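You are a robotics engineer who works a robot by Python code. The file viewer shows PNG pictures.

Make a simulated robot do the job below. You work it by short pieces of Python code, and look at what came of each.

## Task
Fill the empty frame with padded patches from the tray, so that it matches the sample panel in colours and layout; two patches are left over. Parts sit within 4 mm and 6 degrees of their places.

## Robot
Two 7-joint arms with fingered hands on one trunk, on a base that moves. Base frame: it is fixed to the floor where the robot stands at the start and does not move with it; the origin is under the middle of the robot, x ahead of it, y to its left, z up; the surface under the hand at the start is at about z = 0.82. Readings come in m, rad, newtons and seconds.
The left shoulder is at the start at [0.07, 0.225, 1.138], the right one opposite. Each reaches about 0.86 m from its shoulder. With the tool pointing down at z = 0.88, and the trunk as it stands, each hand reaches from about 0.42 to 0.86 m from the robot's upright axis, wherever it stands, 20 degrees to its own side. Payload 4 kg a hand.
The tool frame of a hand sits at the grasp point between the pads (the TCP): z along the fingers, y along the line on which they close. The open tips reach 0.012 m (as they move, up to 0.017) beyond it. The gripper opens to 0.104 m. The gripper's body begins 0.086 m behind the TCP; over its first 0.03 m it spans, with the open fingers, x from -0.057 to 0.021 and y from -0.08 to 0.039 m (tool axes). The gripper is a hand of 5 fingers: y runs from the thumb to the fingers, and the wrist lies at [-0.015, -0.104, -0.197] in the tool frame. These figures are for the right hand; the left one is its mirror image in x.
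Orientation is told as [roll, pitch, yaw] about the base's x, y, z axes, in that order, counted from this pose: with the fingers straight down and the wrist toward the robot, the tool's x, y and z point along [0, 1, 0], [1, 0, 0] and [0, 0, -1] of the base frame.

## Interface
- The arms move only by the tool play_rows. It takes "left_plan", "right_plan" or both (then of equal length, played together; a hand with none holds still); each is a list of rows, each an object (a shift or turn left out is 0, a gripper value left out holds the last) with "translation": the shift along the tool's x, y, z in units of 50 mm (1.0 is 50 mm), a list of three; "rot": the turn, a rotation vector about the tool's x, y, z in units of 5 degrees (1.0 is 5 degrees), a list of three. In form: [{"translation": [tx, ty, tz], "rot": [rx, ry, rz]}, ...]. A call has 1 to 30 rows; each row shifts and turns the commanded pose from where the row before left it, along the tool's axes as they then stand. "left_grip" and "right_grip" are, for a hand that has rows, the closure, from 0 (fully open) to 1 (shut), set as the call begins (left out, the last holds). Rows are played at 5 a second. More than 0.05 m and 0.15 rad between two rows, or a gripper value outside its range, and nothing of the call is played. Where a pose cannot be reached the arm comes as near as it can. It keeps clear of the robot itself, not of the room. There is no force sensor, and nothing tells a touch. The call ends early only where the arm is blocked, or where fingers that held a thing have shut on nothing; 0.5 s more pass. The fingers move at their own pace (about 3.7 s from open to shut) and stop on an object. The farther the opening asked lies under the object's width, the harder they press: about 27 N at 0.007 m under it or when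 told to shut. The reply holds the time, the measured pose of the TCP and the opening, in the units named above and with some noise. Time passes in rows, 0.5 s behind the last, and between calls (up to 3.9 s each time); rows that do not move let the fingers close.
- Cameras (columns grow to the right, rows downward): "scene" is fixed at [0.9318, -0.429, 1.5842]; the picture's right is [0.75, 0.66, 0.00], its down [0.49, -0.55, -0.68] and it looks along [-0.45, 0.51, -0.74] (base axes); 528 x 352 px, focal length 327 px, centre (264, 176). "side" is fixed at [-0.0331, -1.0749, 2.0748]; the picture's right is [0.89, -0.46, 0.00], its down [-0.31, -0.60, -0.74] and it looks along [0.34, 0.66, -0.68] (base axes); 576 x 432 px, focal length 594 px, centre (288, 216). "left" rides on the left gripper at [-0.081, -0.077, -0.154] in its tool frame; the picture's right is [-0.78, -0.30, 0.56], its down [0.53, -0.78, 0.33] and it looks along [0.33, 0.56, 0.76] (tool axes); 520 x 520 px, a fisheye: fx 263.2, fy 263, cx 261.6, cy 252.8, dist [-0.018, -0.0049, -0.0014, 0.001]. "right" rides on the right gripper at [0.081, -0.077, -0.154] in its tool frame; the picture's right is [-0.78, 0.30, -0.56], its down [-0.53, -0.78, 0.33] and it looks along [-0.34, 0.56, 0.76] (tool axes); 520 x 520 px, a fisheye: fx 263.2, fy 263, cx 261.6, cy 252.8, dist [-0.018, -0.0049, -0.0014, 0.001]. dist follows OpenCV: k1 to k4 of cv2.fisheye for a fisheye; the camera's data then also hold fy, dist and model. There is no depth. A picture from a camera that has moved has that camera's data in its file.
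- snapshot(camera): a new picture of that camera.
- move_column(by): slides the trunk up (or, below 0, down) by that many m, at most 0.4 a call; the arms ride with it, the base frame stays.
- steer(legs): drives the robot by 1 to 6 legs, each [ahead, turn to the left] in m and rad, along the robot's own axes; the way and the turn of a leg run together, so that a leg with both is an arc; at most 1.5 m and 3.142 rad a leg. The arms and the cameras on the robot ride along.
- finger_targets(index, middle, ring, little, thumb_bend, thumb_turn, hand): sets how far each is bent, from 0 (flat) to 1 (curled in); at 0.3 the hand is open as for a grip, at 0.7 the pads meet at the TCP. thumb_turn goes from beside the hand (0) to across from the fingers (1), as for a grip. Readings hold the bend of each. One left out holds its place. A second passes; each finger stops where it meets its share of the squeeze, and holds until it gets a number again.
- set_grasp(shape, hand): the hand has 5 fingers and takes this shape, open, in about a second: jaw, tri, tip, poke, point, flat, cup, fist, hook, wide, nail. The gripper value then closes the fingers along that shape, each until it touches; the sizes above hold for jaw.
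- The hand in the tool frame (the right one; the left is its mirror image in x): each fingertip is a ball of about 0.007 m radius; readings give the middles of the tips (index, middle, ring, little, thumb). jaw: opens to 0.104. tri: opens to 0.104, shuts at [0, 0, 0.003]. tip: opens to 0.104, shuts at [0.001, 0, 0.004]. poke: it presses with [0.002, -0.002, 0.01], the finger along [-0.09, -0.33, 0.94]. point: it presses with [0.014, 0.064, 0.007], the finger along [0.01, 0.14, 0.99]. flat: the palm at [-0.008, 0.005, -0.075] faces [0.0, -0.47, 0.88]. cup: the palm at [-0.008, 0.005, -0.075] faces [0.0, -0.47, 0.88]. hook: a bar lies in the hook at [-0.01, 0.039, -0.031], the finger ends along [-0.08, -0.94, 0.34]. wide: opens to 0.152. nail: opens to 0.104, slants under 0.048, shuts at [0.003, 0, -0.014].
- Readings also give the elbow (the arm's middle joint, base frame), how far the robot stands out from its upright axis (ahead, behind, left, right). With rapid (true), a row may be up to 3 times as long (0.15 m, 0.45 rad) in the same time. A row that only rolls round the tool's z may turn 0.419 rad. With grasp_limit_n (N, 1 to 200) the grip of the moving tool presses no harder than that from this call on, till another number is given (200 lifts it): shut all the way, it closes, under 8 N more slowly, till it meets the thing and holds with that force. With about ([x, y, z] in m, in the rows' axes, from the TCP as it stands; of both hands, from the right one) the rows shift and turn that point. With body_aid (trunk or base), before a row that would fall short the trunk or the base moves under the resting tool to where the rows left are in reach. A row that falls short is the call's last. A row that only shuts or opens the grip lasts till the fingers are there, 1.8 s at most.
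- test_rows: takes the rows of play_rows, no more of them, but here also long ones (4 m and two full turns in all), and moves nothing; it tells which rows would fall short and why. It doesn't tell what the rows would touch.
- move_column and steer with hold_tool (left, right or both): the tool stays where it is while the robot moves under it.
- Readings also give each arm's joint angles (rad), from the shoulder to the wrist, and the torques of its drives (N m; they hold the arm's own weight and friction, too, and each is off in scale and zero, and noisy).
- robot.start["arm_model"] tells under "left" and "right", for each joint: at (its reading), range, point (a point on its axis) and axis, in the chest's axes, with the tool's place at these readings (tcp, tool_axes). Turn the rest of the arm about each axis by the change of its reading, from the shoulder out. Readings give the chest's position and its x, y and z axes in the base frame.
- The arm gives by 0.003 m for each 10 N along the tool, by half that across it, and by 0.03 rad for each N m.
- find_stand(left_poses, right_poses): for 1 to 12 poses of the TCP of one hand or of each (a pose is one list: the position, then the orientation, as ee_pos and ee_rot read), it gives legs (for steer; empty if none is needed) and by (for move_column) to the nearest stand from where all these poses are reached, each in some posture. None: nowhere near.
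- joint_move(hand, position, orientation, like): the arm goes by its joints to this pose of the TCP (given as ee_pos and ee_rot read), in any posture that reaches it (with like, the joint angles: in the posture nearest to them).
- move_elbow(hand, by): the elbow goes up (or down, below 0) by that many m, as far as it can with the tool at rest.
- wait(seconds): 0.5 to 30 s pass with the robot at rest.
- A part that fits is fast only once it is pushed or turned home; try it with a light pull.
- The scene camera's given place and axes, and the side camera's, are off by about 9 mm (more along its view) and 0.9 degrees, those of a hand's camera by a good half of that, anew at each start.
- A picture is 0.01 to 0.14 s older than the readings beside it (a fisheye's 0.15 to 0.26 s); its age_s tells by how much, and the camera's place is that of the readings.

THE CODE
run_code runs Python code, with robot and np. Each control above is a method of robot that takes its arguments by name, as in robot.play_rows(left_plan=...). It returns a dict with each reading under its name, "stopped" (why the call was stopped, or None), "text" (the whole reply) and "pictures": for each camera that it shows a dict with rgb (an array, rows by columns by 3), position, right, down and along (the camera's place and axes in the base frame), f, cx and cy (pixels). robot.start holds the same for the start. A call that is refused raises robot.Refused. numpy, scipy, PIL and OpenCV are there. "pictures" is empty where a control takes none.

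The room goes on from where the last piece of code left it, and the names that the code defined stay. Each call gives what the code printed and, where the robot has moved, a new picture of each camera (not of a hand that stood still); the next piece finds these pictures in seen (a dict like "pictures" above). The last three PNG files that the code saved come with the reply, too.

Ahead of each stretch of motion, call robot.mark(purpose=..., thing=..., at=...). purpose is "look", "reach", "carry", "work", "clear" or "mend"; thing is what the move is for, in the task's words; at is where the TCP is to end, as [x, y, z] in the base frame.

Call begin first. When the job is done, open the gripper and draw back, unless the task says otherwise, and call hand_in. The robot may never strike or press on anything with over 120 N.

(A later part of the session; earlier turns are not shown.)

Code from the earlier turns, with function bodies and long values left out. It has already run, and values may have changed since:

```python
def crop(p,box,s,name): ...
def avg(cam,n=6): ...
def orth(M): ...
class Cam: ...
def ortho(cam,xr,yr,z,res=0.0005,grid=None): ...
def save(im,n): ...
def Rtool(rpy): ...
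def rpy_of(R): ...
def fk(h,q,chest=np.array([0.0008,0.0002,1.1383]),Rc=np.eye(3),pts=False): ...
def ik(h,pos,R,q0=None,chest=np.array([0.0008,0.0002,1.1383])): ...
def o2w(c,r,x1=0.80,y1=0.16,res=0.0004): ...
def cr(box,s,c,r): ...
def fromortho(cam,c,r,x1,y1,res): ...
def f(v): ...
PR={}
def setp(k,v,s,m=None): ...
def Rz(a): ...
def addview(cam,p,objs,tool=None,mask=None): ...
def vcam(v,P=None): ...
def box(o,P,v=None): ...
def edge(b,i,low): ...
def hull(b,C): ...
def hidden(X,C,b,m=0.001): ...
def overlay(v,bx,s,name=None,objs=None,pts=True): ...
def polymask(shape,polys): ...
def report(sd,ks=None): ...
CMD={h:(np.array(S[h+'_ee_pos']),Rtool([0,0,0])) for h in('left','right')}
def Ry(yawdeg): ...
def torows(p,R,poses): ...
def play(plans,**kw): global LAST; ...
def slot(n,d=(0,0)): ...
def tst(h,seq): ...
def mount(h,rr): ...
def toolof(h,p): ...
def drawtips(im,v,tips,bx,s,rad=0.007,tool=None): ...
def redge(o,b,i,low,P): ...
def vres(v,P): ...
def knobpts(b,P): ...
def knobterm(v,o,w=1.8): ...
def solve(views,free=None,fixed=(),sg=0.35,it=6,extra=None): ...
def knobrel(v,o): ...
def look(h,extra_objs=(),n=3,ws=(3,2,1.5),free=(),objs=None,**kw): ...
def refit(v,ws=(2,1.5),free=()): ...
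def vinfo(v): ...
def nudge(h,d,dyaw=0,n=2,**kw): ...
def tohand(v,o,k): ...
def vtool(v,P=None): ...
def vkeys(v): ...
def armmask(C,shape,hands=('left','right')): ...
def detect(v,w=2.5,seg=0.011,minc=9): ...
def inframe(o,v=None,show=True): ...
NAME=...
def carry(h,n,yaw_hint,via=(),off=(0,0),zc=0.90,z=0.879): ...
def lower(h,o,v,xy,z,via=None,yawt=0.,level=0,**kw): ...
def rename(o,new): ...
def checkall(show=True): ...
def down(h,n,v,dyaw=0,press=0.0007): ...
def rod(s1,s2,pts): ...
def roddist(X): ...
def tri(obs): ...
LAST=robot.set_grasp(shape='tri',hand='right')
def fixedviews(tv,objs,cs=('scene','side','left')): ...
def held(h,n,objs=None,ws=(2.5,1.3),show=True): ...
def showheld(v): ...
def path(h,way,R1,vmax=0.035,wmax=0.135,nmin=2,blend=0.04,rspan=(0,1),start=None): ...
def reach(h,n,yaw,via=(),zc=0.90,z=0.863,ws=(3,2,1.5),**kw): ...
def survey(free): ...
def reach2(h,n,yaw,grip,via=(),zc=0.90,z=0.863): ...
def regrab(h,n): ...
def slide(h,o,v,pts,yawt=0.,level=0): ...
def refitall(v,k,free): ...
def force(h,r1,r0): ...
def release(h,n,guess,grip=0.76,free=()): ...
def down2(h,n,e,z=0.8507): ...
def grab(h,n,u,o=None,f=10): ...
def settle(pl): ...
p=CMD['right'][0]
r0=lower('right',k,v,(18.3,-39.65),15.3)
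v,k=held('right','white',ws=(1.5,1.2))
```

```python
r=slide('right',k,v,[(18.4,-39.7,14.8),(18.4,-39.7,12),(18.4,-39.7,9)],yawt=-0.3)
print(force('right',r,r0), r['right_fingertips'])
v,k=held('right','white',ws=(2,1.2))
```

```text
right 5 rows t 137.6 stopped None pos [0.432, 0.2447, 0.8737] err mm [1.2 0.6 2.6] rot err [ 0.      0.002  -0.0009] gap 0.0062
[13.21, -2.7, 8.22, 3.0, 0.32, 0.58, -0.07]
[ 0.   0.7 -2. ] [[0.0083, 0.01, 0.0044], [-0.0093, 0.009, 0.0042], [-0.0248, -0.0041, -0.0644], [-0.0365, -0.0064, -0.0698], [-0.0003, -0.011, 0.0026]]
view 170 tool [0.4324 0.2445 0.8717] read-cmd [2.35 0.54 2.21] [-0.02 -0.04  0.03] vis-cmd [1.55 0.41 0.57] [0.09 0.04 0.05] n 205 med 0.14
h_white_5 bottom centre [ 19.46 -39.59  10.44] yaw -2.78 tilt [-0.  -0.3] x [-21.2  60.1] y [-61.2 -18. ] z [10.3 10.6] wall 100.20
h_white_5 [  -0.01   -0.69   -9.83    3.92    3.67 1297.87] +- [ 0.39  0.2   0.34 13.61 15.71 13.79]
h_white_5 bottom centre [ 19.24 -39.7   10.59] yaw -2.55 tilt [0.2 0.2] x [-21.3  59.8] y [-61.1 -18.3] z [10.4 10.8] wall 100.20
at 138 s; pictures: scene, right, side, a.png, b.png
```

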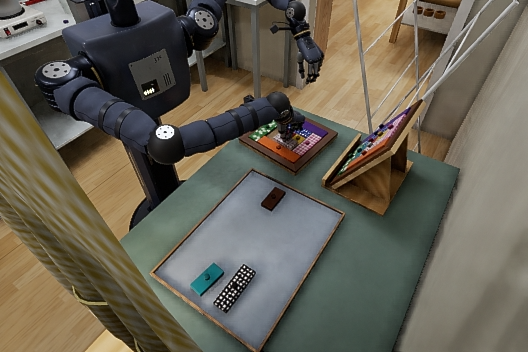

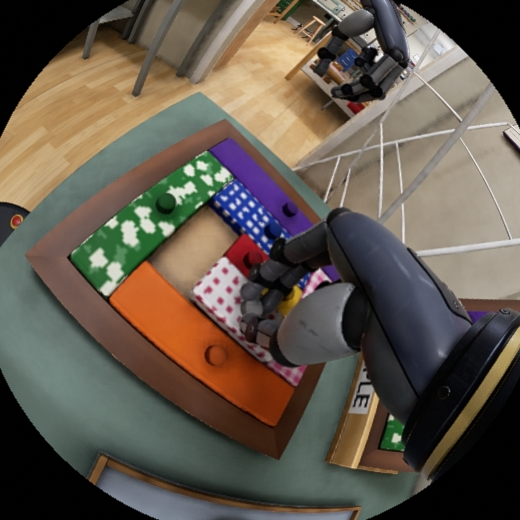

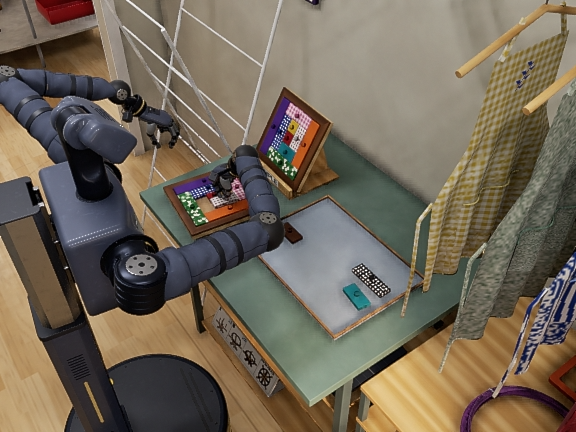

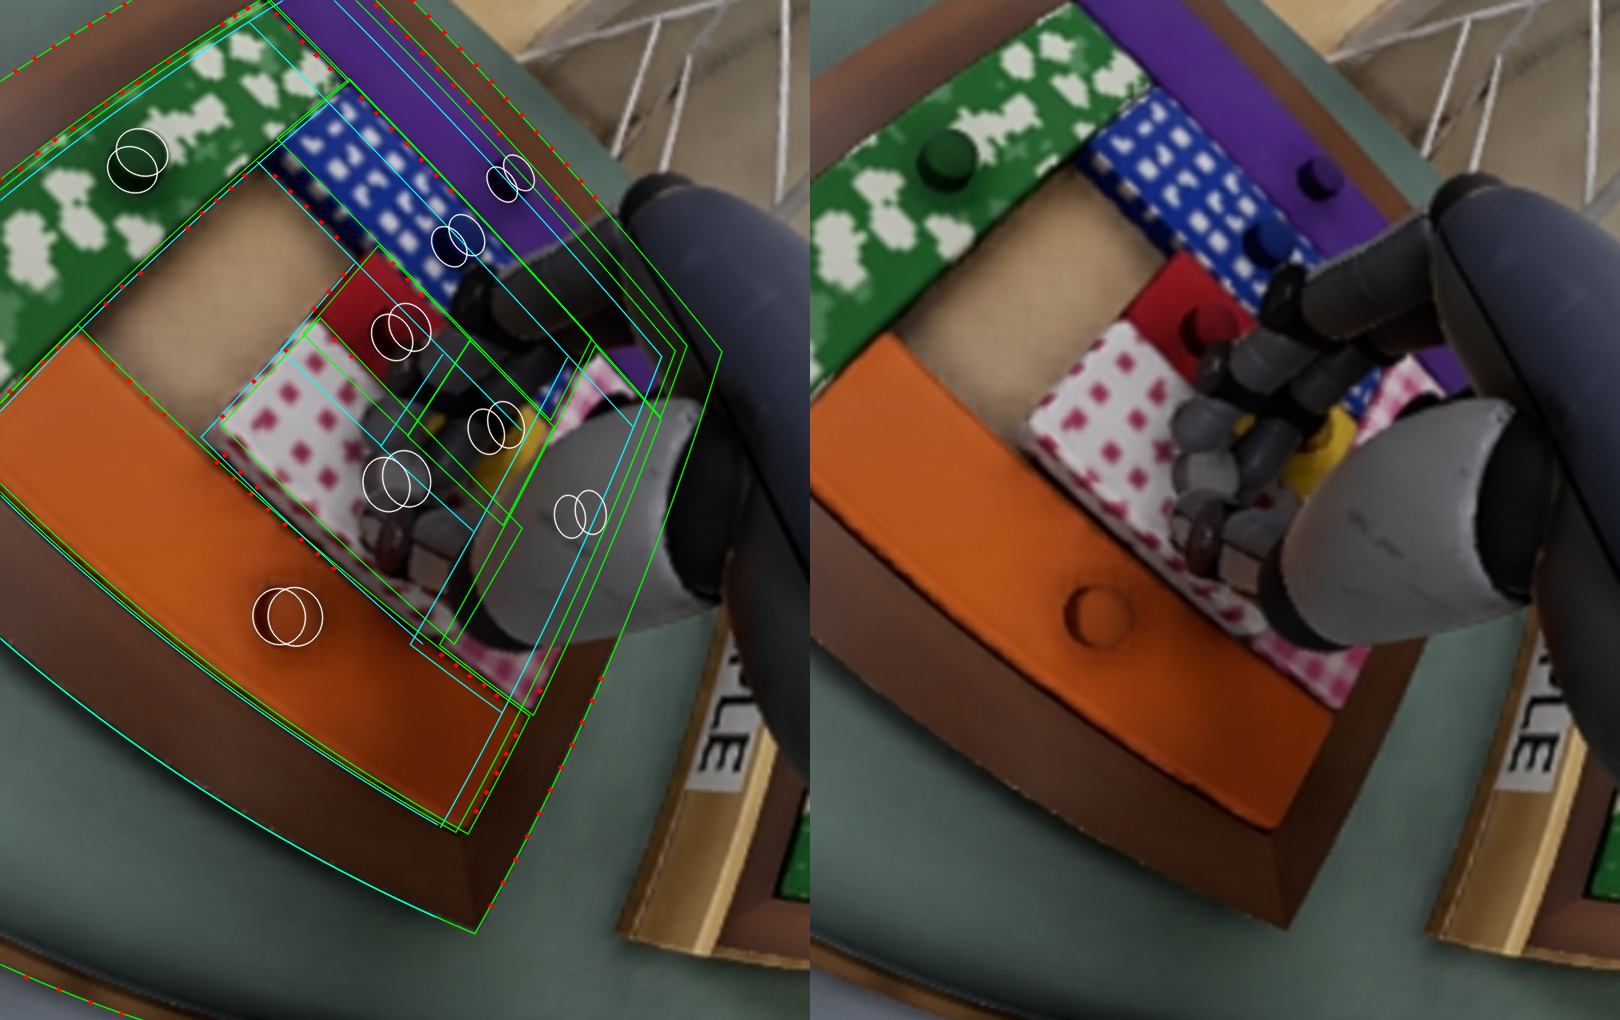

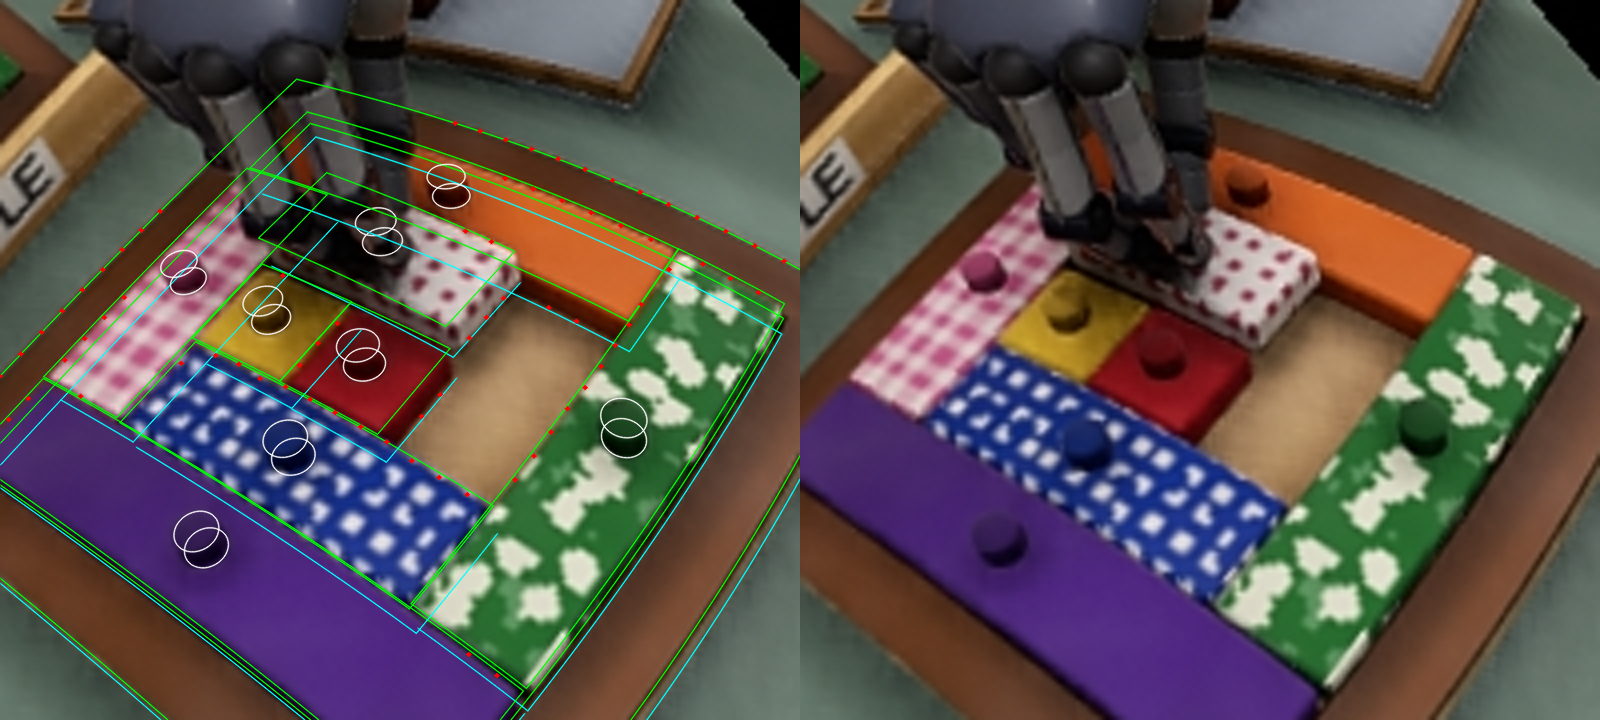

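```python
r=slide('right',k,v,[(19.2,-39.7,10.3),(19.2,-39.7,7),(19.4,-39.8,4),(21.0,-39.9,2.5)],yawt=-0.5)
print(force('right',r,r0), r['right_fingertips'])
v,k=held('right','white',ws=(2,1.2))
```

```text
right 6 rows t 138.9 stopped None pos [0.4337, 0.2457, 0.8639] err mm [1.1 1.8 0.9] rot err [ 0.      0.003  -0.0017] gap 0.0065
[13.55, -3.41, 8.51, 3.5, 0.36, 0.71, 0.0]
[-0.2  1.2 -1.3] [[0.0083, 0.01, 0.0044], [-0.0093, 0.009, 0.0042], [-0.0248, -0.0041, -0.0644], [-0.0365, -0.0064, -0.0698], [-0.0003, -0.011, 0.0026]]
view 174 tool [0.434  0.2446 0.8624] read-cmd [ 2.26 -0.19  0.66] [-0.02 -0.1   0.  ] vis-cmd [ 1.46  0.77 -0.63] [0.04 0.1  0.06] n 177 med 0.12
h_white_6 bottom centre [ 21.   -39.55   1.09] yaw -2.37 tilt [-0.1 -0.1] x [-19.5  61.5] y [-60.9 -18.2] z [1.  1.2] wall 100.20
h_white_6 [  -0.28   -0.56   -9.79    6.24    2.86 1269.59] +- [ 0.42  0.21  0.33 13.01 18.62 12.01]
h_white_6 bottom centre [ 20.81 -39.86   1.34] yaw -2.12 tilt [0.4 0.2] x [-19.6  61.2] y [-61.  -18.7] z [1.  1.7] wall 100.20
at 139 s; pictures: scene, right, side, a.png, b.png
```

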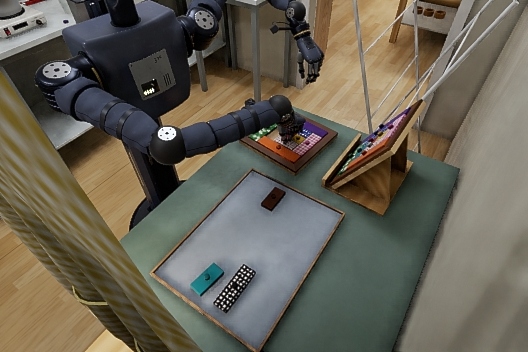

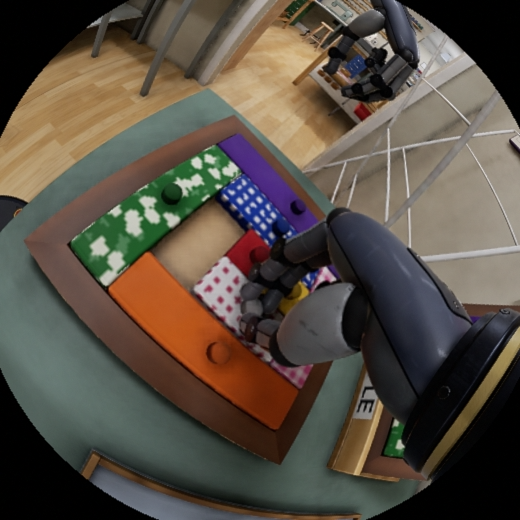

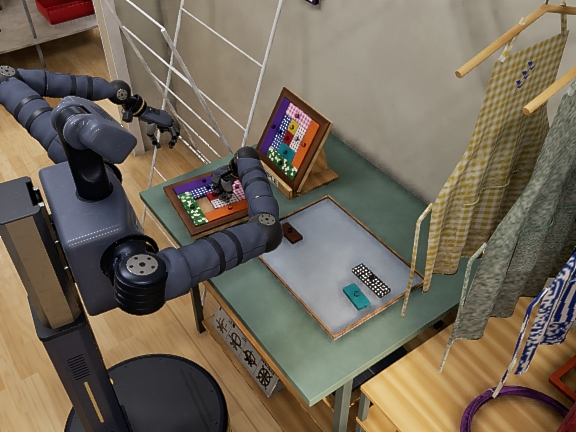

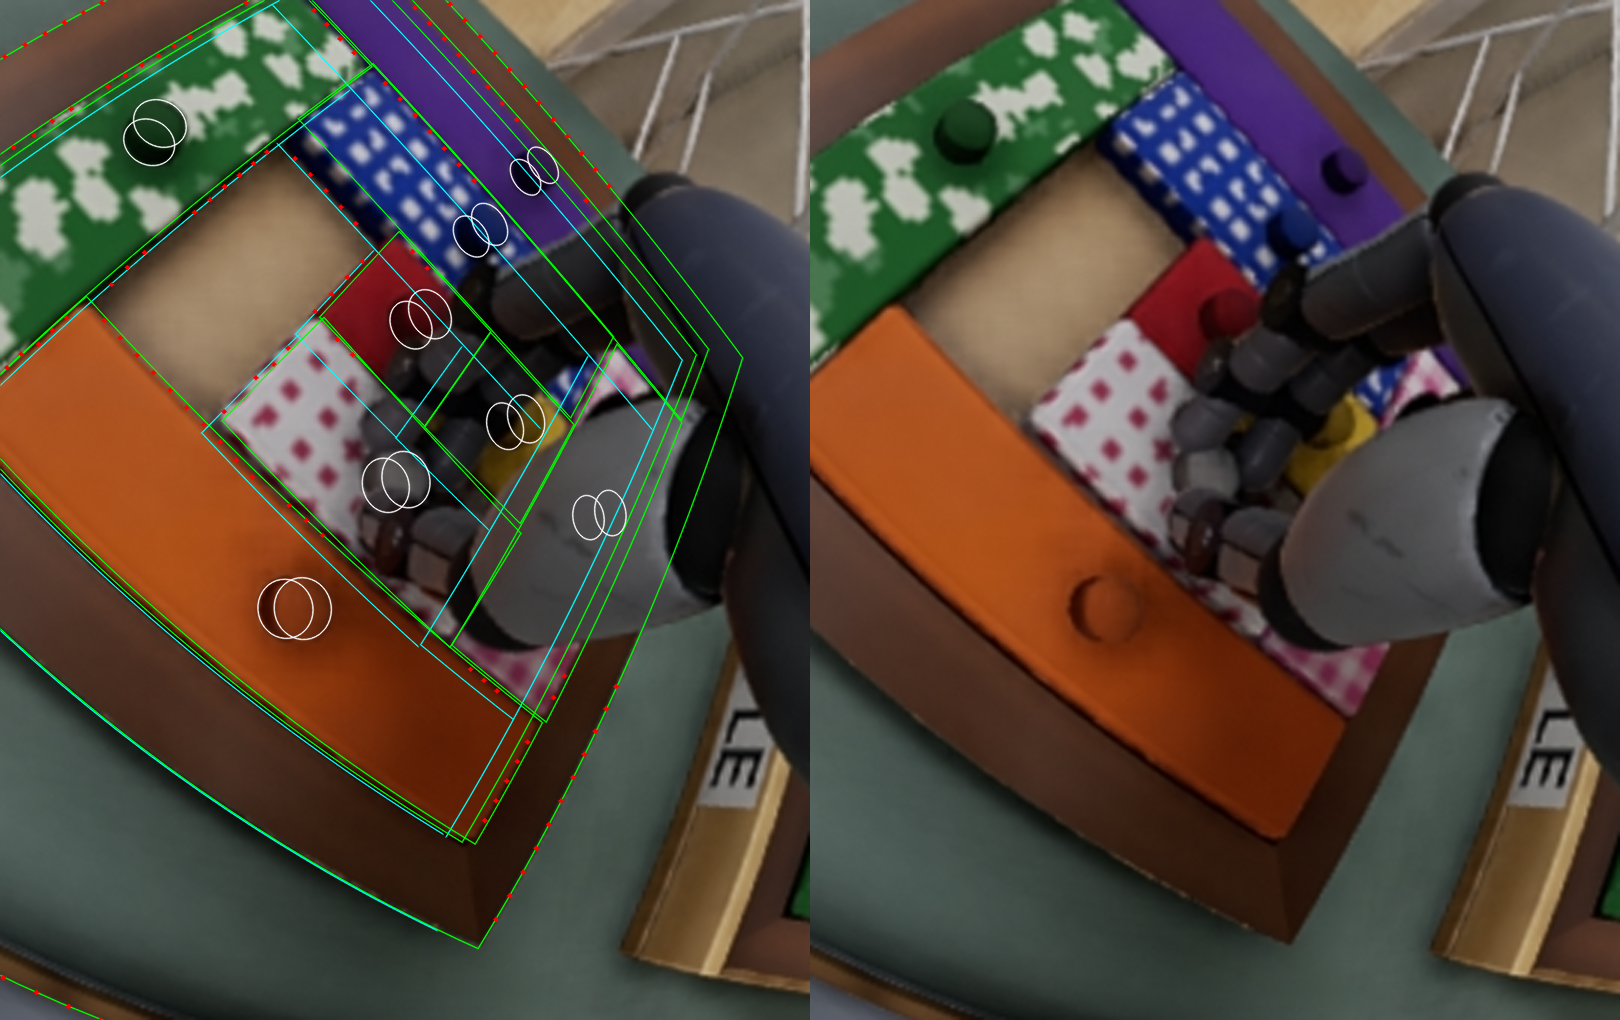

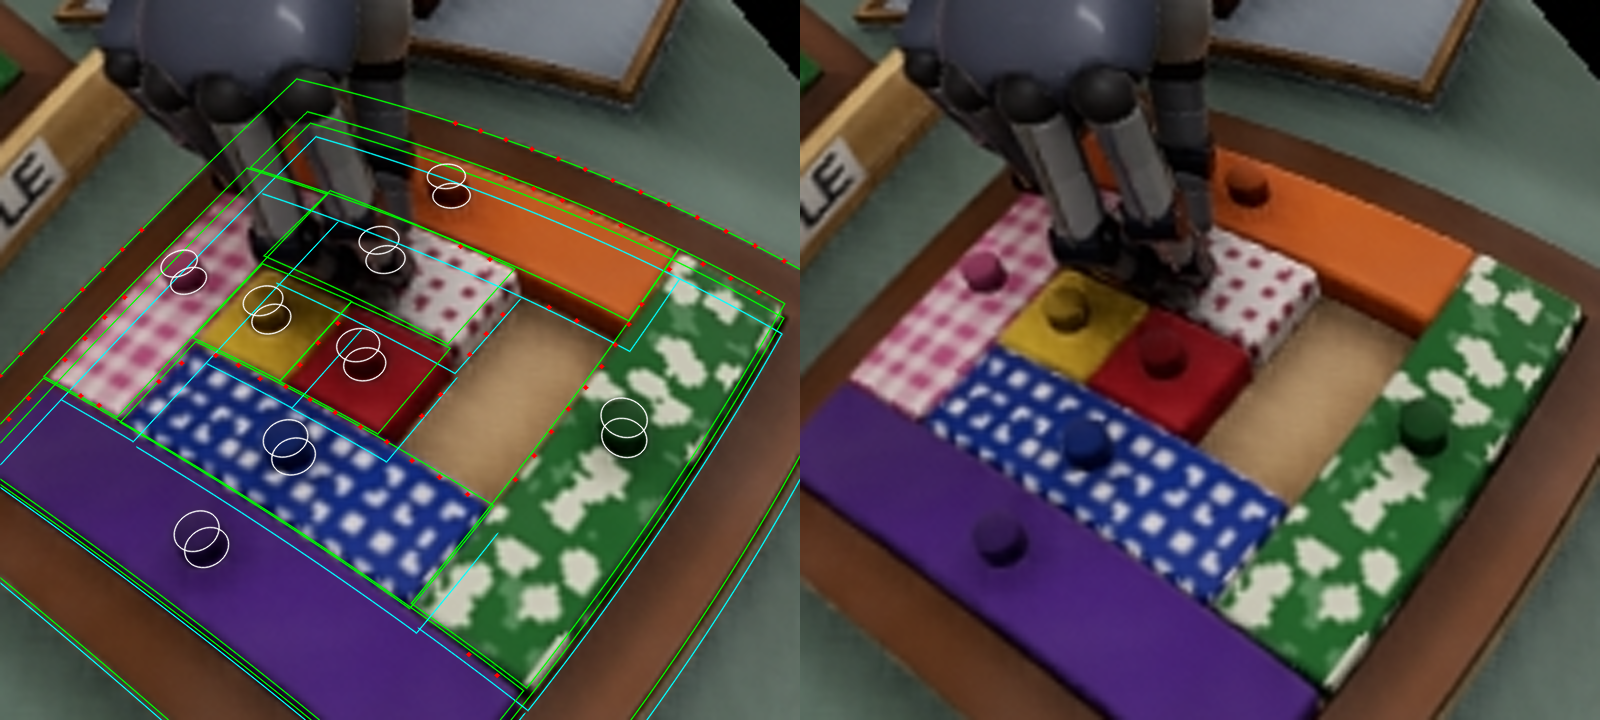

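```python
r=slide('right',k,v,[(21.4,-39.9,0.7)],yawt=-1.7)
print(force('right',r,r0), r['right_fingertips'])
u=release('right','white',(20.9,-39.8,-1.0))
```

```text
right 3 rows t 139.6 stopped None pos [0.4338, 0.2458, 0.8637] err mm [0.6 2.  1.3] rot err [0.001 0.002 0.004] gap 0.0065
[13.47, -4.11, 8.33, 3.23, 0.42, 0.67, -0.02]
[-0.5  1.5 -1.7] [[0.0083, 0.01, 0.0044], [-0.0093, 0.009, 0.0042], [-0.0248, -0.0041, -0.0644], [-0.0365, -0.0064, -0.0698], [-0.0003, -0.011, 0.0026]]
right 1 rows t 141.1 stopped None pos [0.4337, 0.246, 0.8637] err mm [0.5 2.2 1.3] rot err [0.001 0.003 0.   ] gap 0.0241
[[0.0091, 0.0193, 0.0041], [-0.0092, 0.0198, 0.0039], [-0.0247, -0.0068, -0.0562], [-0.0369, -0.0085, -0.0626], [-0.0002, -0.0201, 0.0032]]
view 178 tool [0.434  0.2449 0.8623] read-cmd [1.46 0.72 0.6 ] [0.01 0.04 0.2 ] vis-cmd [ 0.85  1.04 -0.11] [0.05 0.14 0.11] n 171 med 0.13
f_white bottom centre [ 21.07 -39.47   0.  ] yaw -1.49 tilt [0. 0.] x [-19.1  61.3] y [-60.2 -18.7] z [0. 0.] wall 100.20
[-0.0007 -0.0002  0.011 ]
at 141 s; pictures: scene, right, side, a.png, b.png
```

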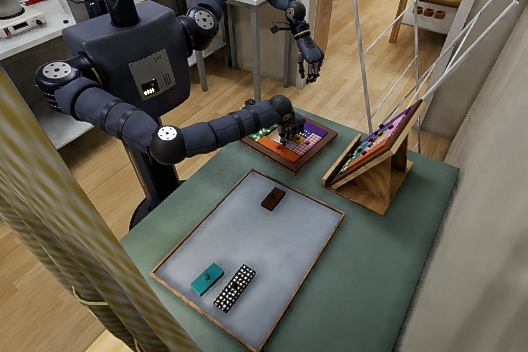

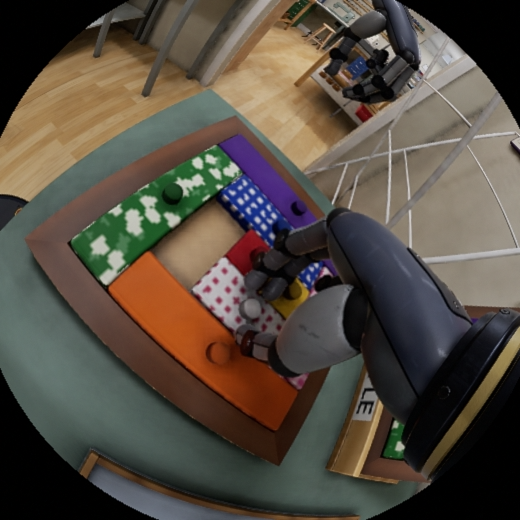

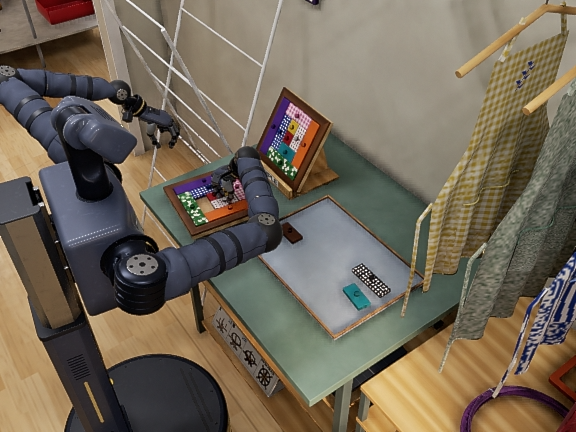

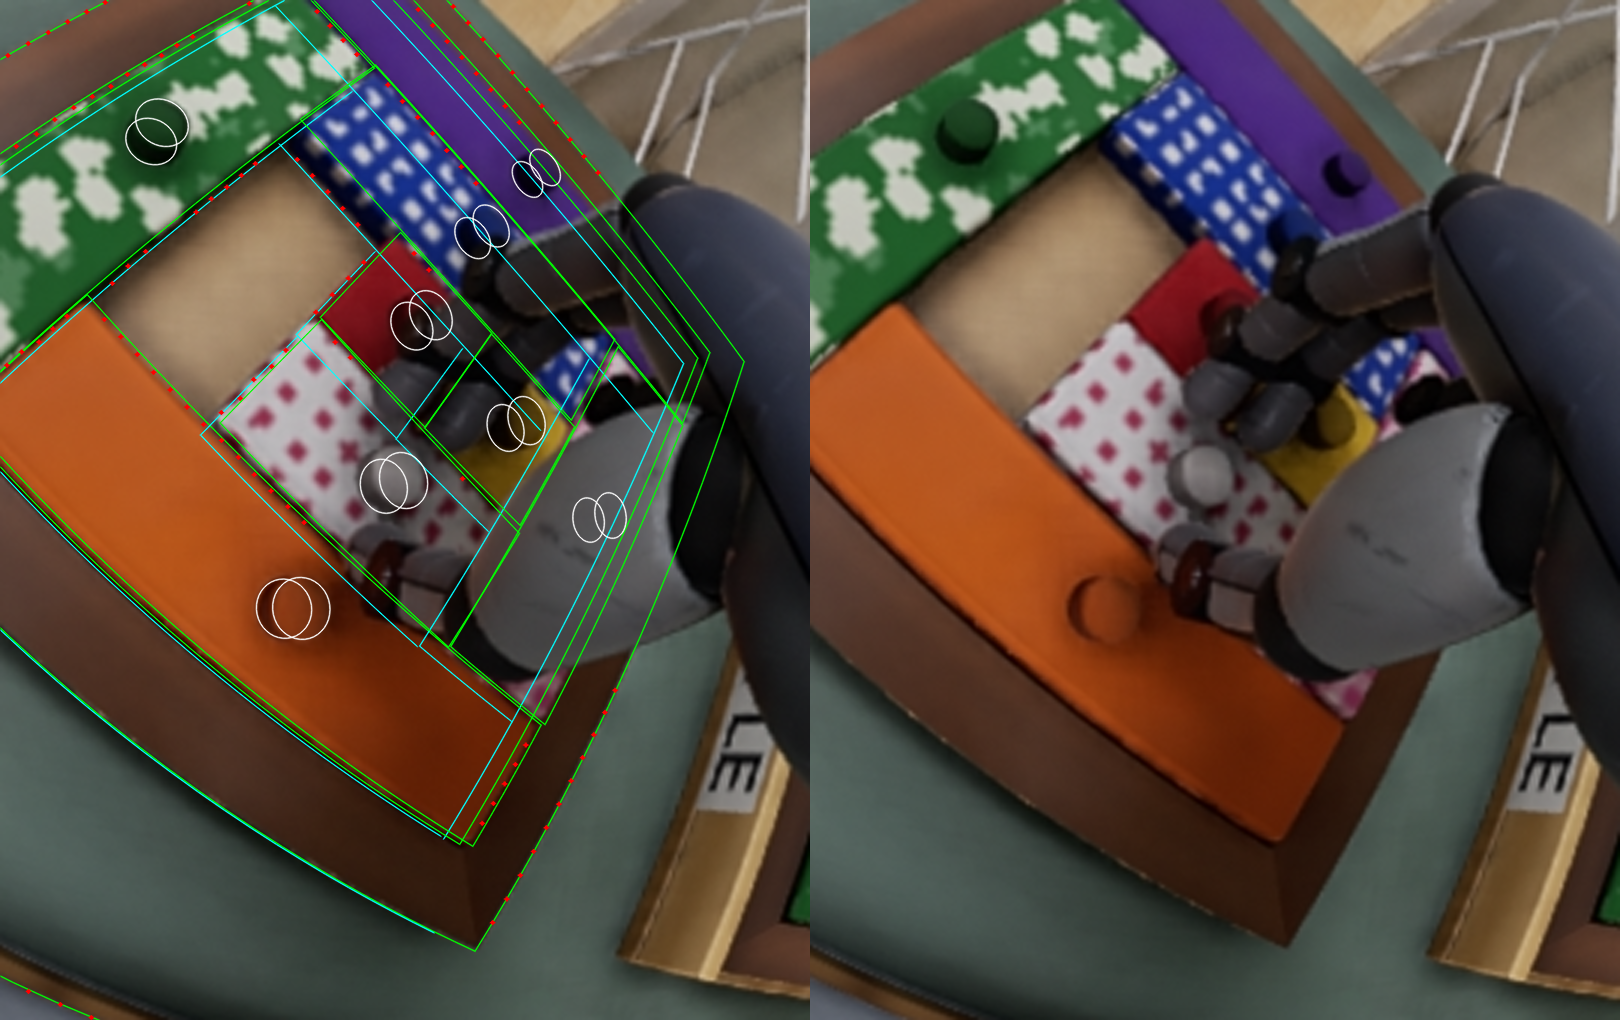

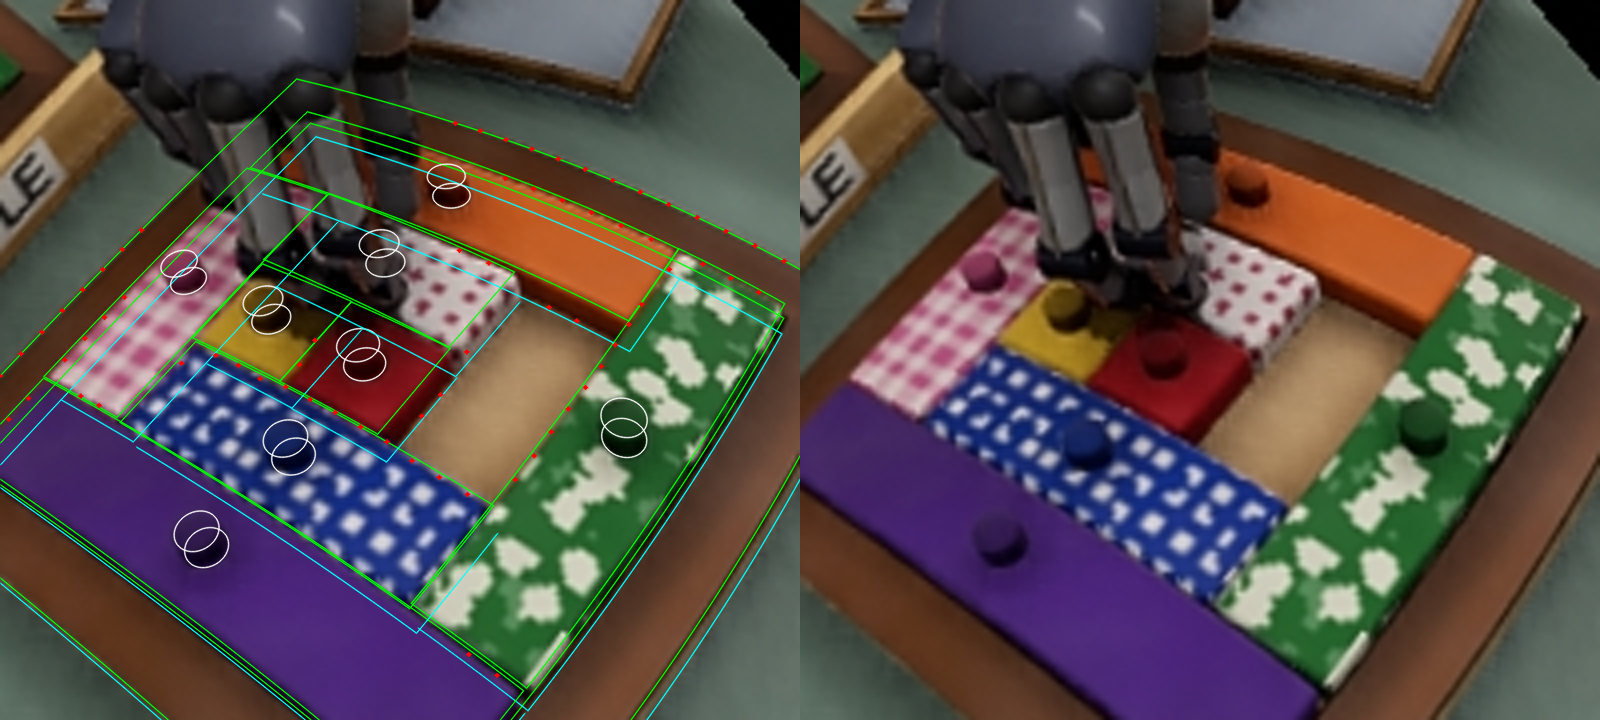

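```python
print(PR['t_teal'], np.degrees(PR['t_teal'][2]))
a=CMD['right'][0]; b=PR['t_teal'][:2]
pl=path('right',[np.r_[a[:2],.9],np.r_[.5,.08,.9],np.r_[b,.9],np.r_[b,.852]],Ry(45),vmax=.04,blend=.08,rspan=(.03,.93))
print(len(pl)); print(np.round([p for p,_ in pl],3))
t=robot.test_rows(right_plan=torows(*CMD['right'],pl))['text']; print(t)
if t.startswith('every row'):
    v=reach2('right','teal',45,0.79,via=[(0.50,0.08)])
    survey(['f_white','f_red'])
```

```text
[ 0.5992 -0.258   1.5853] 90.83385910355025
19
[[ 0.433  0.244  0.868]
 [ 0.434  0.243  0.885]
 [ 0.443  0.22   0.896]
 [ 0.455  0.189  0.9  ]
 [ 0.47   0.154  0.9  ]
 [ 0.484  0.119  0.9  ]
 [ 0.497  0.083  0.9  ]
 [ 0.509  0.047  0.9  ]
 [ 0.52   0.01   0.9  ]
 [ 0.531 -0.026  0.9  ]
 [ 0.542 -0.063  0.9  ]
 [ 0.553 -0.1    0.9  ]
 [ 0.563 -0.136  0.9  ]
 [ 0.574 -0.173  0.9  ]
 [ 0.585 -0.209  0.899]
 [ 0.594 -0.241  0.893]
 [ 0.599 -0.258  0.875]
 [ 0.599 -0.258  0.858]
 [ 0.599 -0.258  0.852]]
every row is in reach
right fingertips at the last pose, as now bent (base frame): [[0.607, -0.237, 0.848], [0.62, -0.25, 0.848], [0.612, -0.28, 0.908], [0.62, -0.29, 0.915], [0.585, -0.272, 0.849]]
right 2 rows t 141.9 stopped None pos [0.4341, 0.2434, 0.8736] err mm [ 0.9 -0.4  1.2] rot err [0.001 0.003 0.   ] gap 0.0241
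right 20 rows t 145.9 stopped None pos [0.6, -0.2577, 0.8642] err mm [2.3 1.2 1.2] rot err [-0.003  -0.006   0.0016] gap 0.0232
[12.77, 0.93, 9.38, 2.18, 0.21, 0.62, -0.06]
view 182 tool [ 0.6008 -0.2569  0.8629] read-cmd [1.34 1.72 0.92] [ 0.16 -0.27  0.06] vis-cmd [ 3.12  1.93 -0.1 ] [ 0.3  -0.47  0.09] n 151 med 0.16
knob [ 0.0004 -0.0021  0.0218]
scene fin:0/9.00 fout:23/0.08 tin:65/0.09 t_teal:2/0.25 t_brown:12/0.09 t_black:22/0.18 f_green:7/0.08 f_purple:8/0.06 f_blue:1/0.03 f_orange:6/0.40 f_pink:4/0.11 f_yellow:0/9.00 f_red:0/9.00 f_white:2/0.34
side fin:0/9.00 fout:25/0.04 tin:75/0.06 t_teal:2/0.10 t_brown:9/0.15 t_black:4/0.15 f_green:7/0.06 f_purple:9/0.19 f_blue:6/0.73 f_orange:7/0.44 f_pink:7/0.15 f_yellow:1/0.77 f_red:1/0.12 f_white:1/0.19
left fin:0/9.00 fout:41/0.04 tin:26/0.08 t_teal:0/9.00 t_brown:8/0.17 t_black:1/0.41 f_green:13/0.11 f_purple:6/0.24 f_blue:12/0.34 f_orange:14/0.14 f_pink:9/0.04 f_yellow:1/0.02 f_red:6/0.36 f_white:11/0.21
f_white bottom centre [ 19.74 -39.37   0.  ] yaw -1.10 tilt [0. 0.] x [-20.3  59.8] y [-59.8 -18.9] z [0. 0.] wall 100.20
f_red bottom centre [0.87 1.14 0.  ] yaw 0.04 tilt [0. 0.] x [-18.8  20.6] y [-18.6  20.8] z [0. 0.] wall 100.20
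at 146 s; pictures: scene, right, side, a.png, b.png
```

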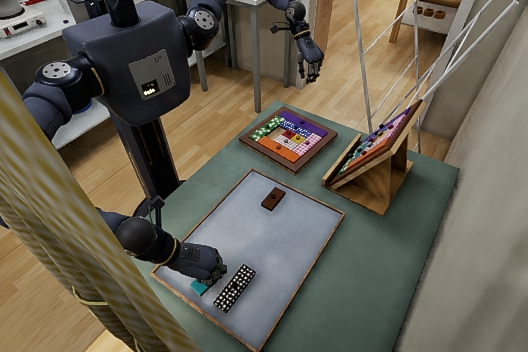

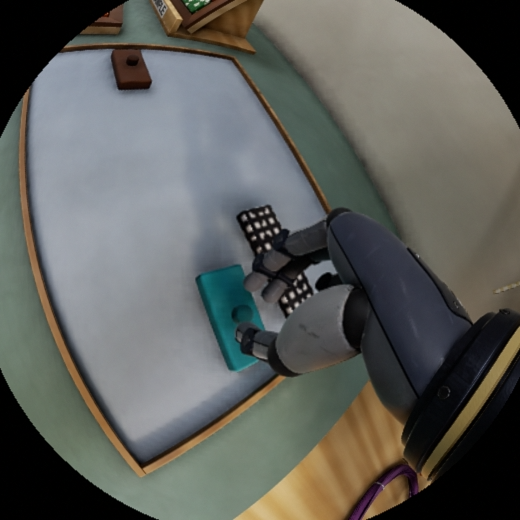

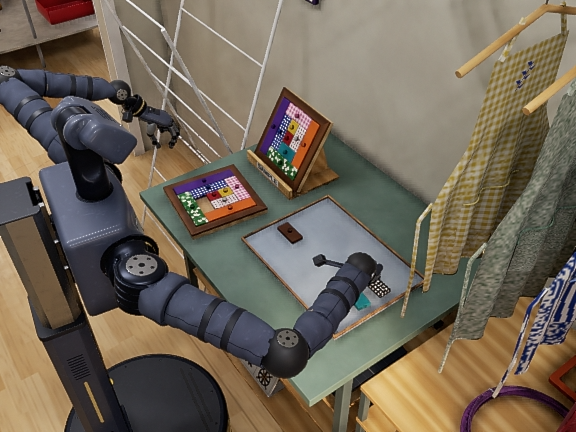

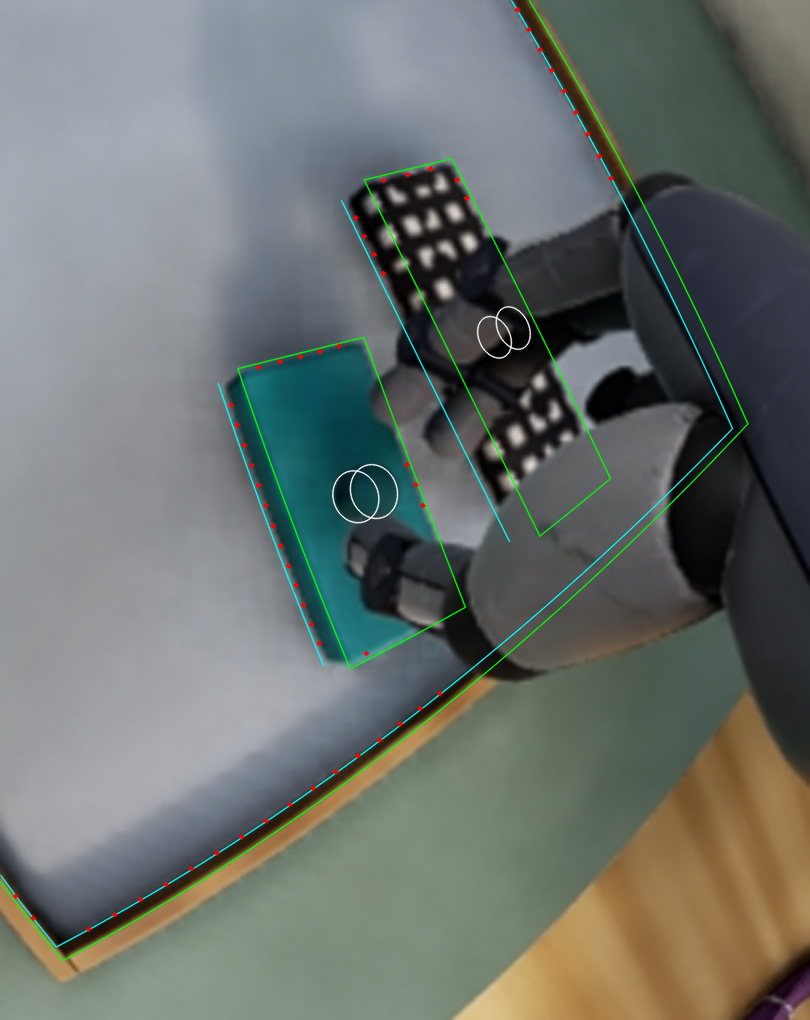

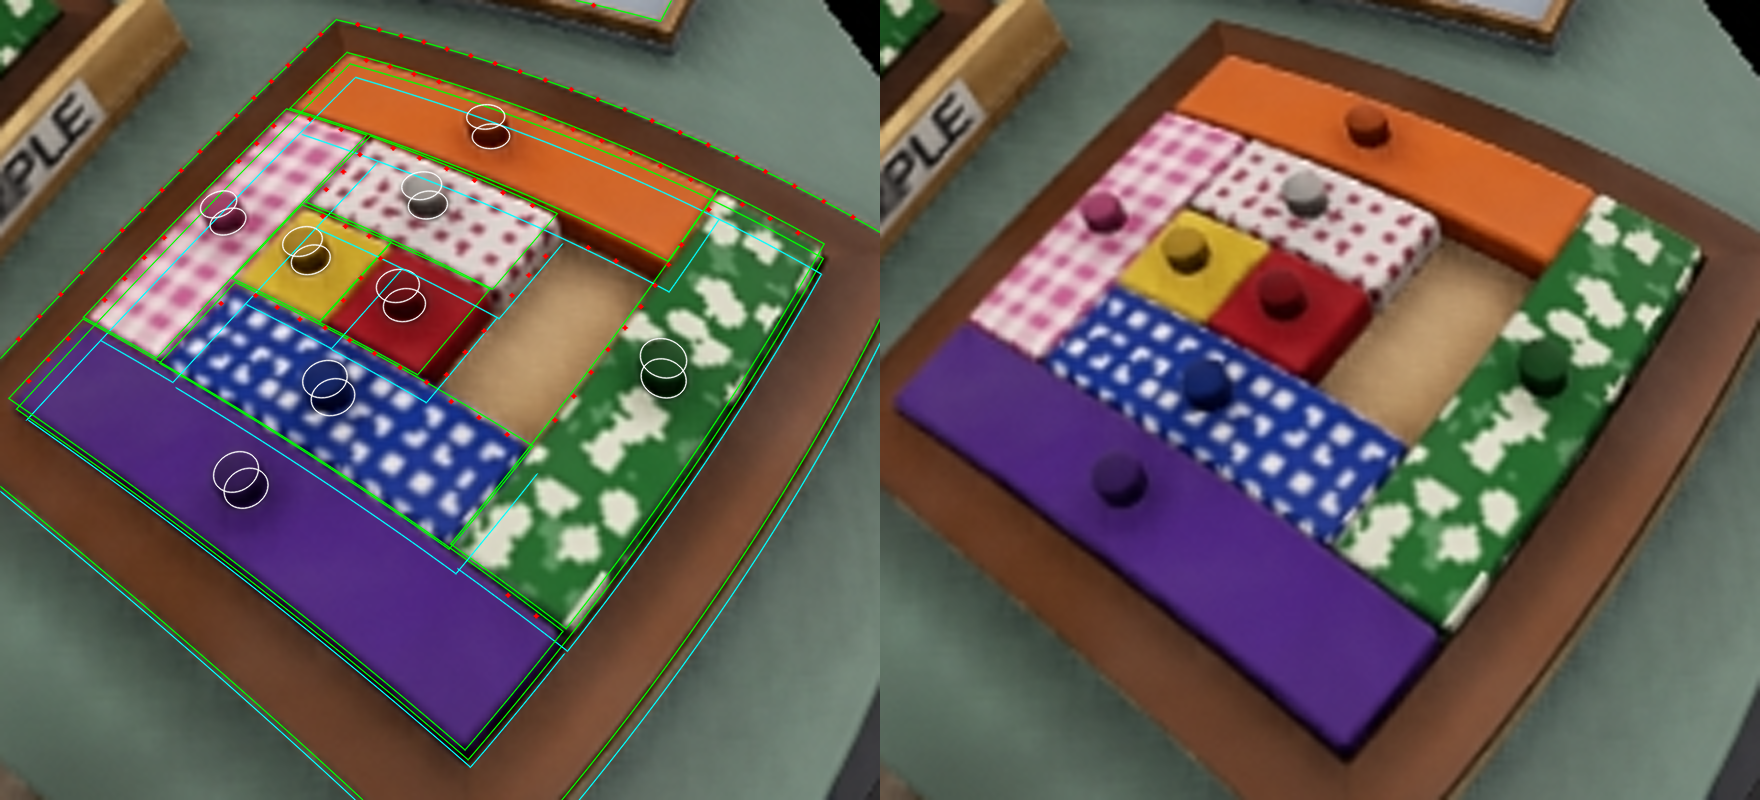

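```python
setp('t_teal',PR['t_teal'].copy(),[.002,.002,.03])
v=look('right',free=['t_teal'],ws=(2.5,1.3)); print(PR['t_teal'],np.degrees(PR['t_teal'][2]),knobrel(v,'t_teal')); overlay(v,(180,240,300,390),7,'a.png')
```

```text
view 186 tool [ 0.601  -0.2566  0.8635] read-cmd [1.34 1.72 0.92] [ 0.16 -0.27  0.06] vis-cmd [3.3  2.24 0.46] [ 0.2  -0.4   0.12] n 150 med 0.08
[ 0.6    -0.2581  1.585 ] 90.81186774342515 [-0.0002 -0.002   0.0223]
at 146 s; pictures: a.png
```

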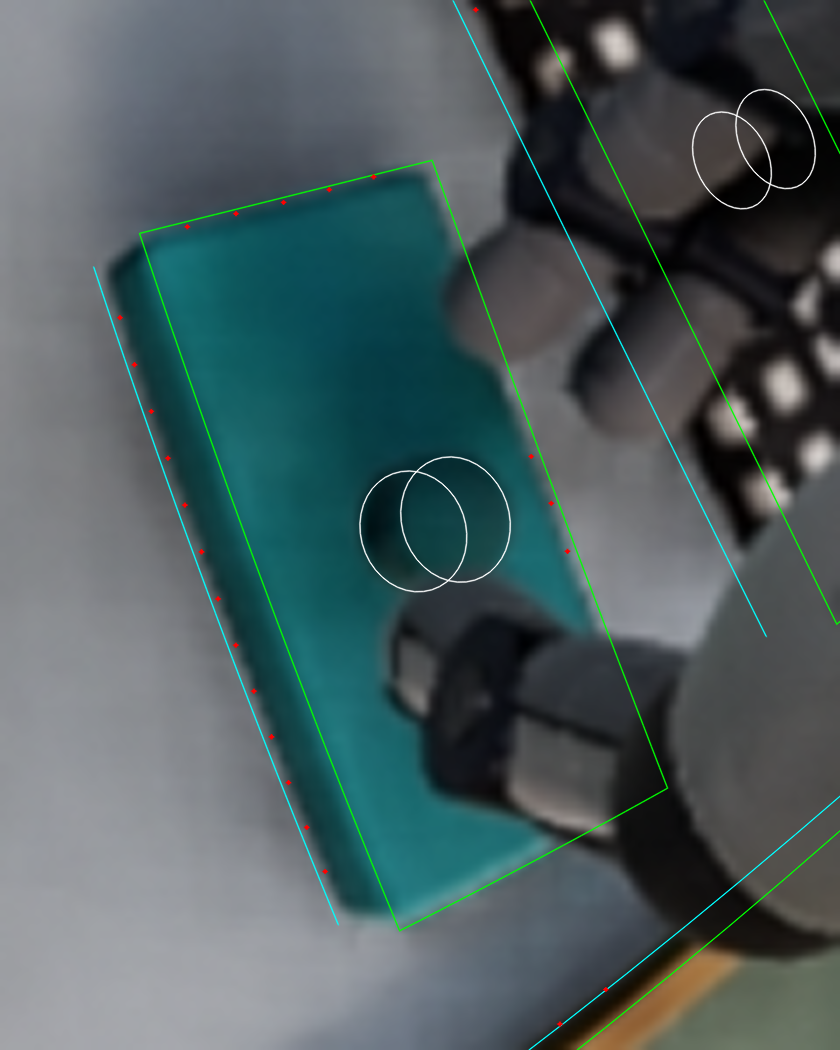

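```python
u=down2('right','teal',(2.7,1.9),z=0.8505); overlay(u,(180,240,300,390),7,'a.png')
```

```text
right 6 rows t 147.2 stopped None pos [0.5971, -0.2593, 0.852] err mm [0.1 1.6 1.5] rot err [-0.003  -0.006   0.0016] gap 0.0232
[12.23, 1.11, 9.0, 2.21, 0.21, 0.66, 0.0] [[0.0083, 0.0176, 0.0038], [-0.009, 0.0182, 0.004], [-0.0253, -0.0073, -0.0548], [-0.036, -0.0084, -0.0623], [-0.0002, -0.0188, 0.0017]]
view 187 tool [ 0.5996 -0.2597  0.8507] read-cmd [0.97 1.91 1.86] [ 0.24 -0.34  0.  ] vis-cmd [2.65 1.13 0.24] [ 0.13 -0.46  0.13] n 149 med 0.09
knob [0.0009 0.0013 0.0096]
at 147 s; pictures: scene, right, side, a.png
```

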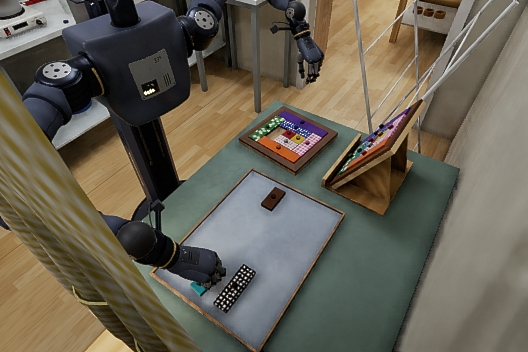

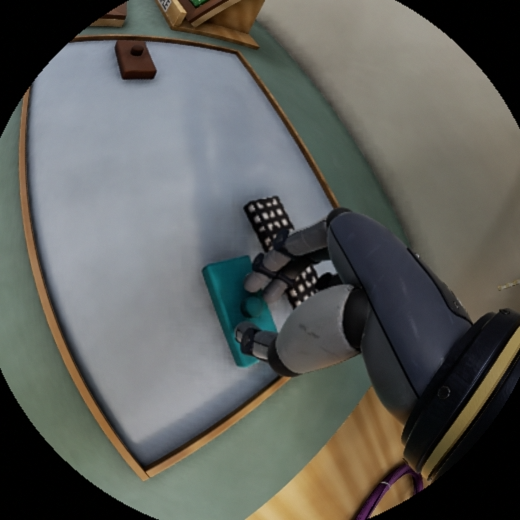

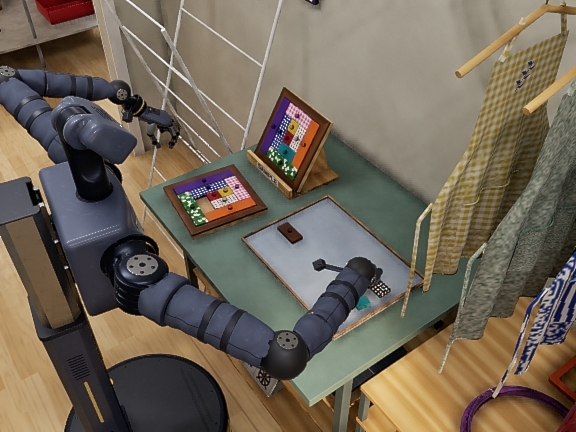

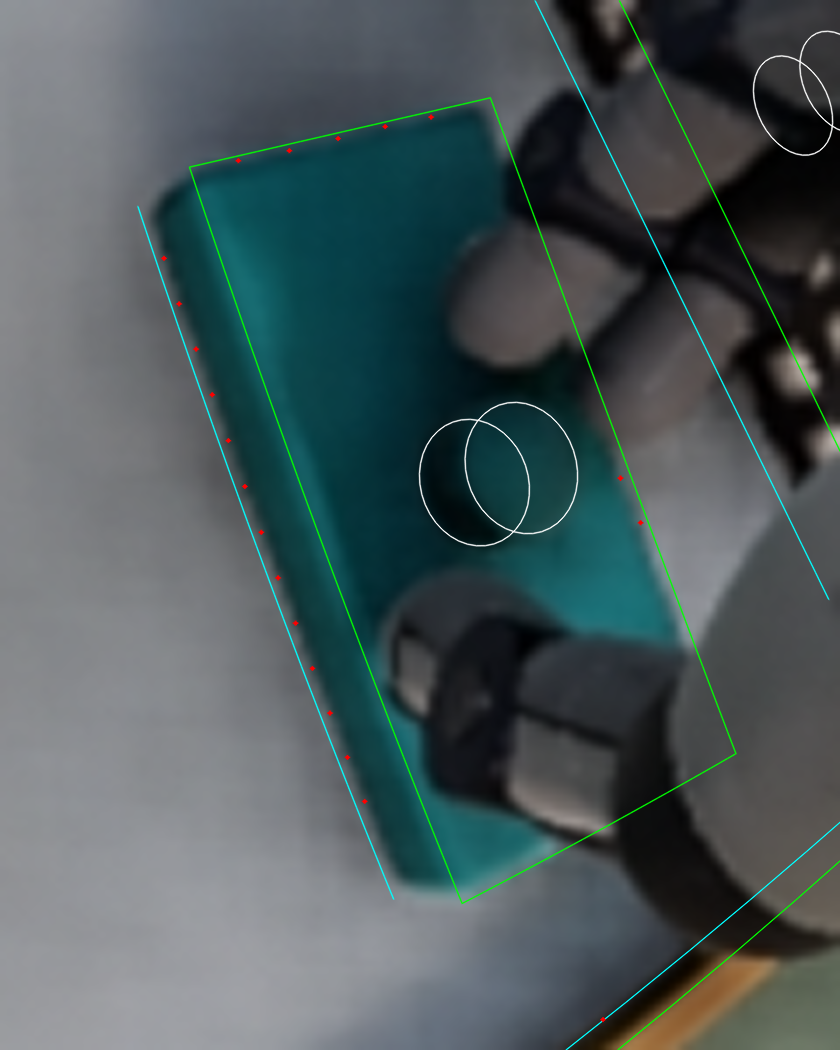

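```python
v=grab('right','teal',u)
```

```text
right 4 rows t 149.2 stopped None pos [0.5968, -0.2589, 0.8524] err mm [-0.2  2.   1.9] rot err [-0.003  -0.004   0.0016] gap 0.0051
span 0.0211 [[0.0075, 0.0101, 0.0036], [-0.0097, 0.0091, 0.0043], [-0.0253, -0.0066, -0.0632], [-0.0355, -0.0076, -0.0694], [0.0007, -0.0115, 0.0028]]
span 0.0211
view 188 tool [ 0.5994 -0.2592  0.8511] read-cmd [0.78 1.99 2.7 ] [ 0.11 -0.15  0.11] vis-cmd [2.41 1.67 0.62] [ 0.13 -0.4   0.13] n 134 med 0.08
view 188 tool [ 0.5994 -0.2592  0.8511] read-cmd [0.78 1.99 2.7 ] [ 0.11 -0.15  0.11] vis-cmd [2.41 1.67 0.62] [ 0.13 -0.4   0.13] n 155 med 0.08
h_teal_0 [  1.12   0.29 -10.     3.89   7.31 796.35] +- [0.13 0.12 0.19 4.97 4.93 4.3 ]
at 149 s; pictures: scene, right, side, c.png
```

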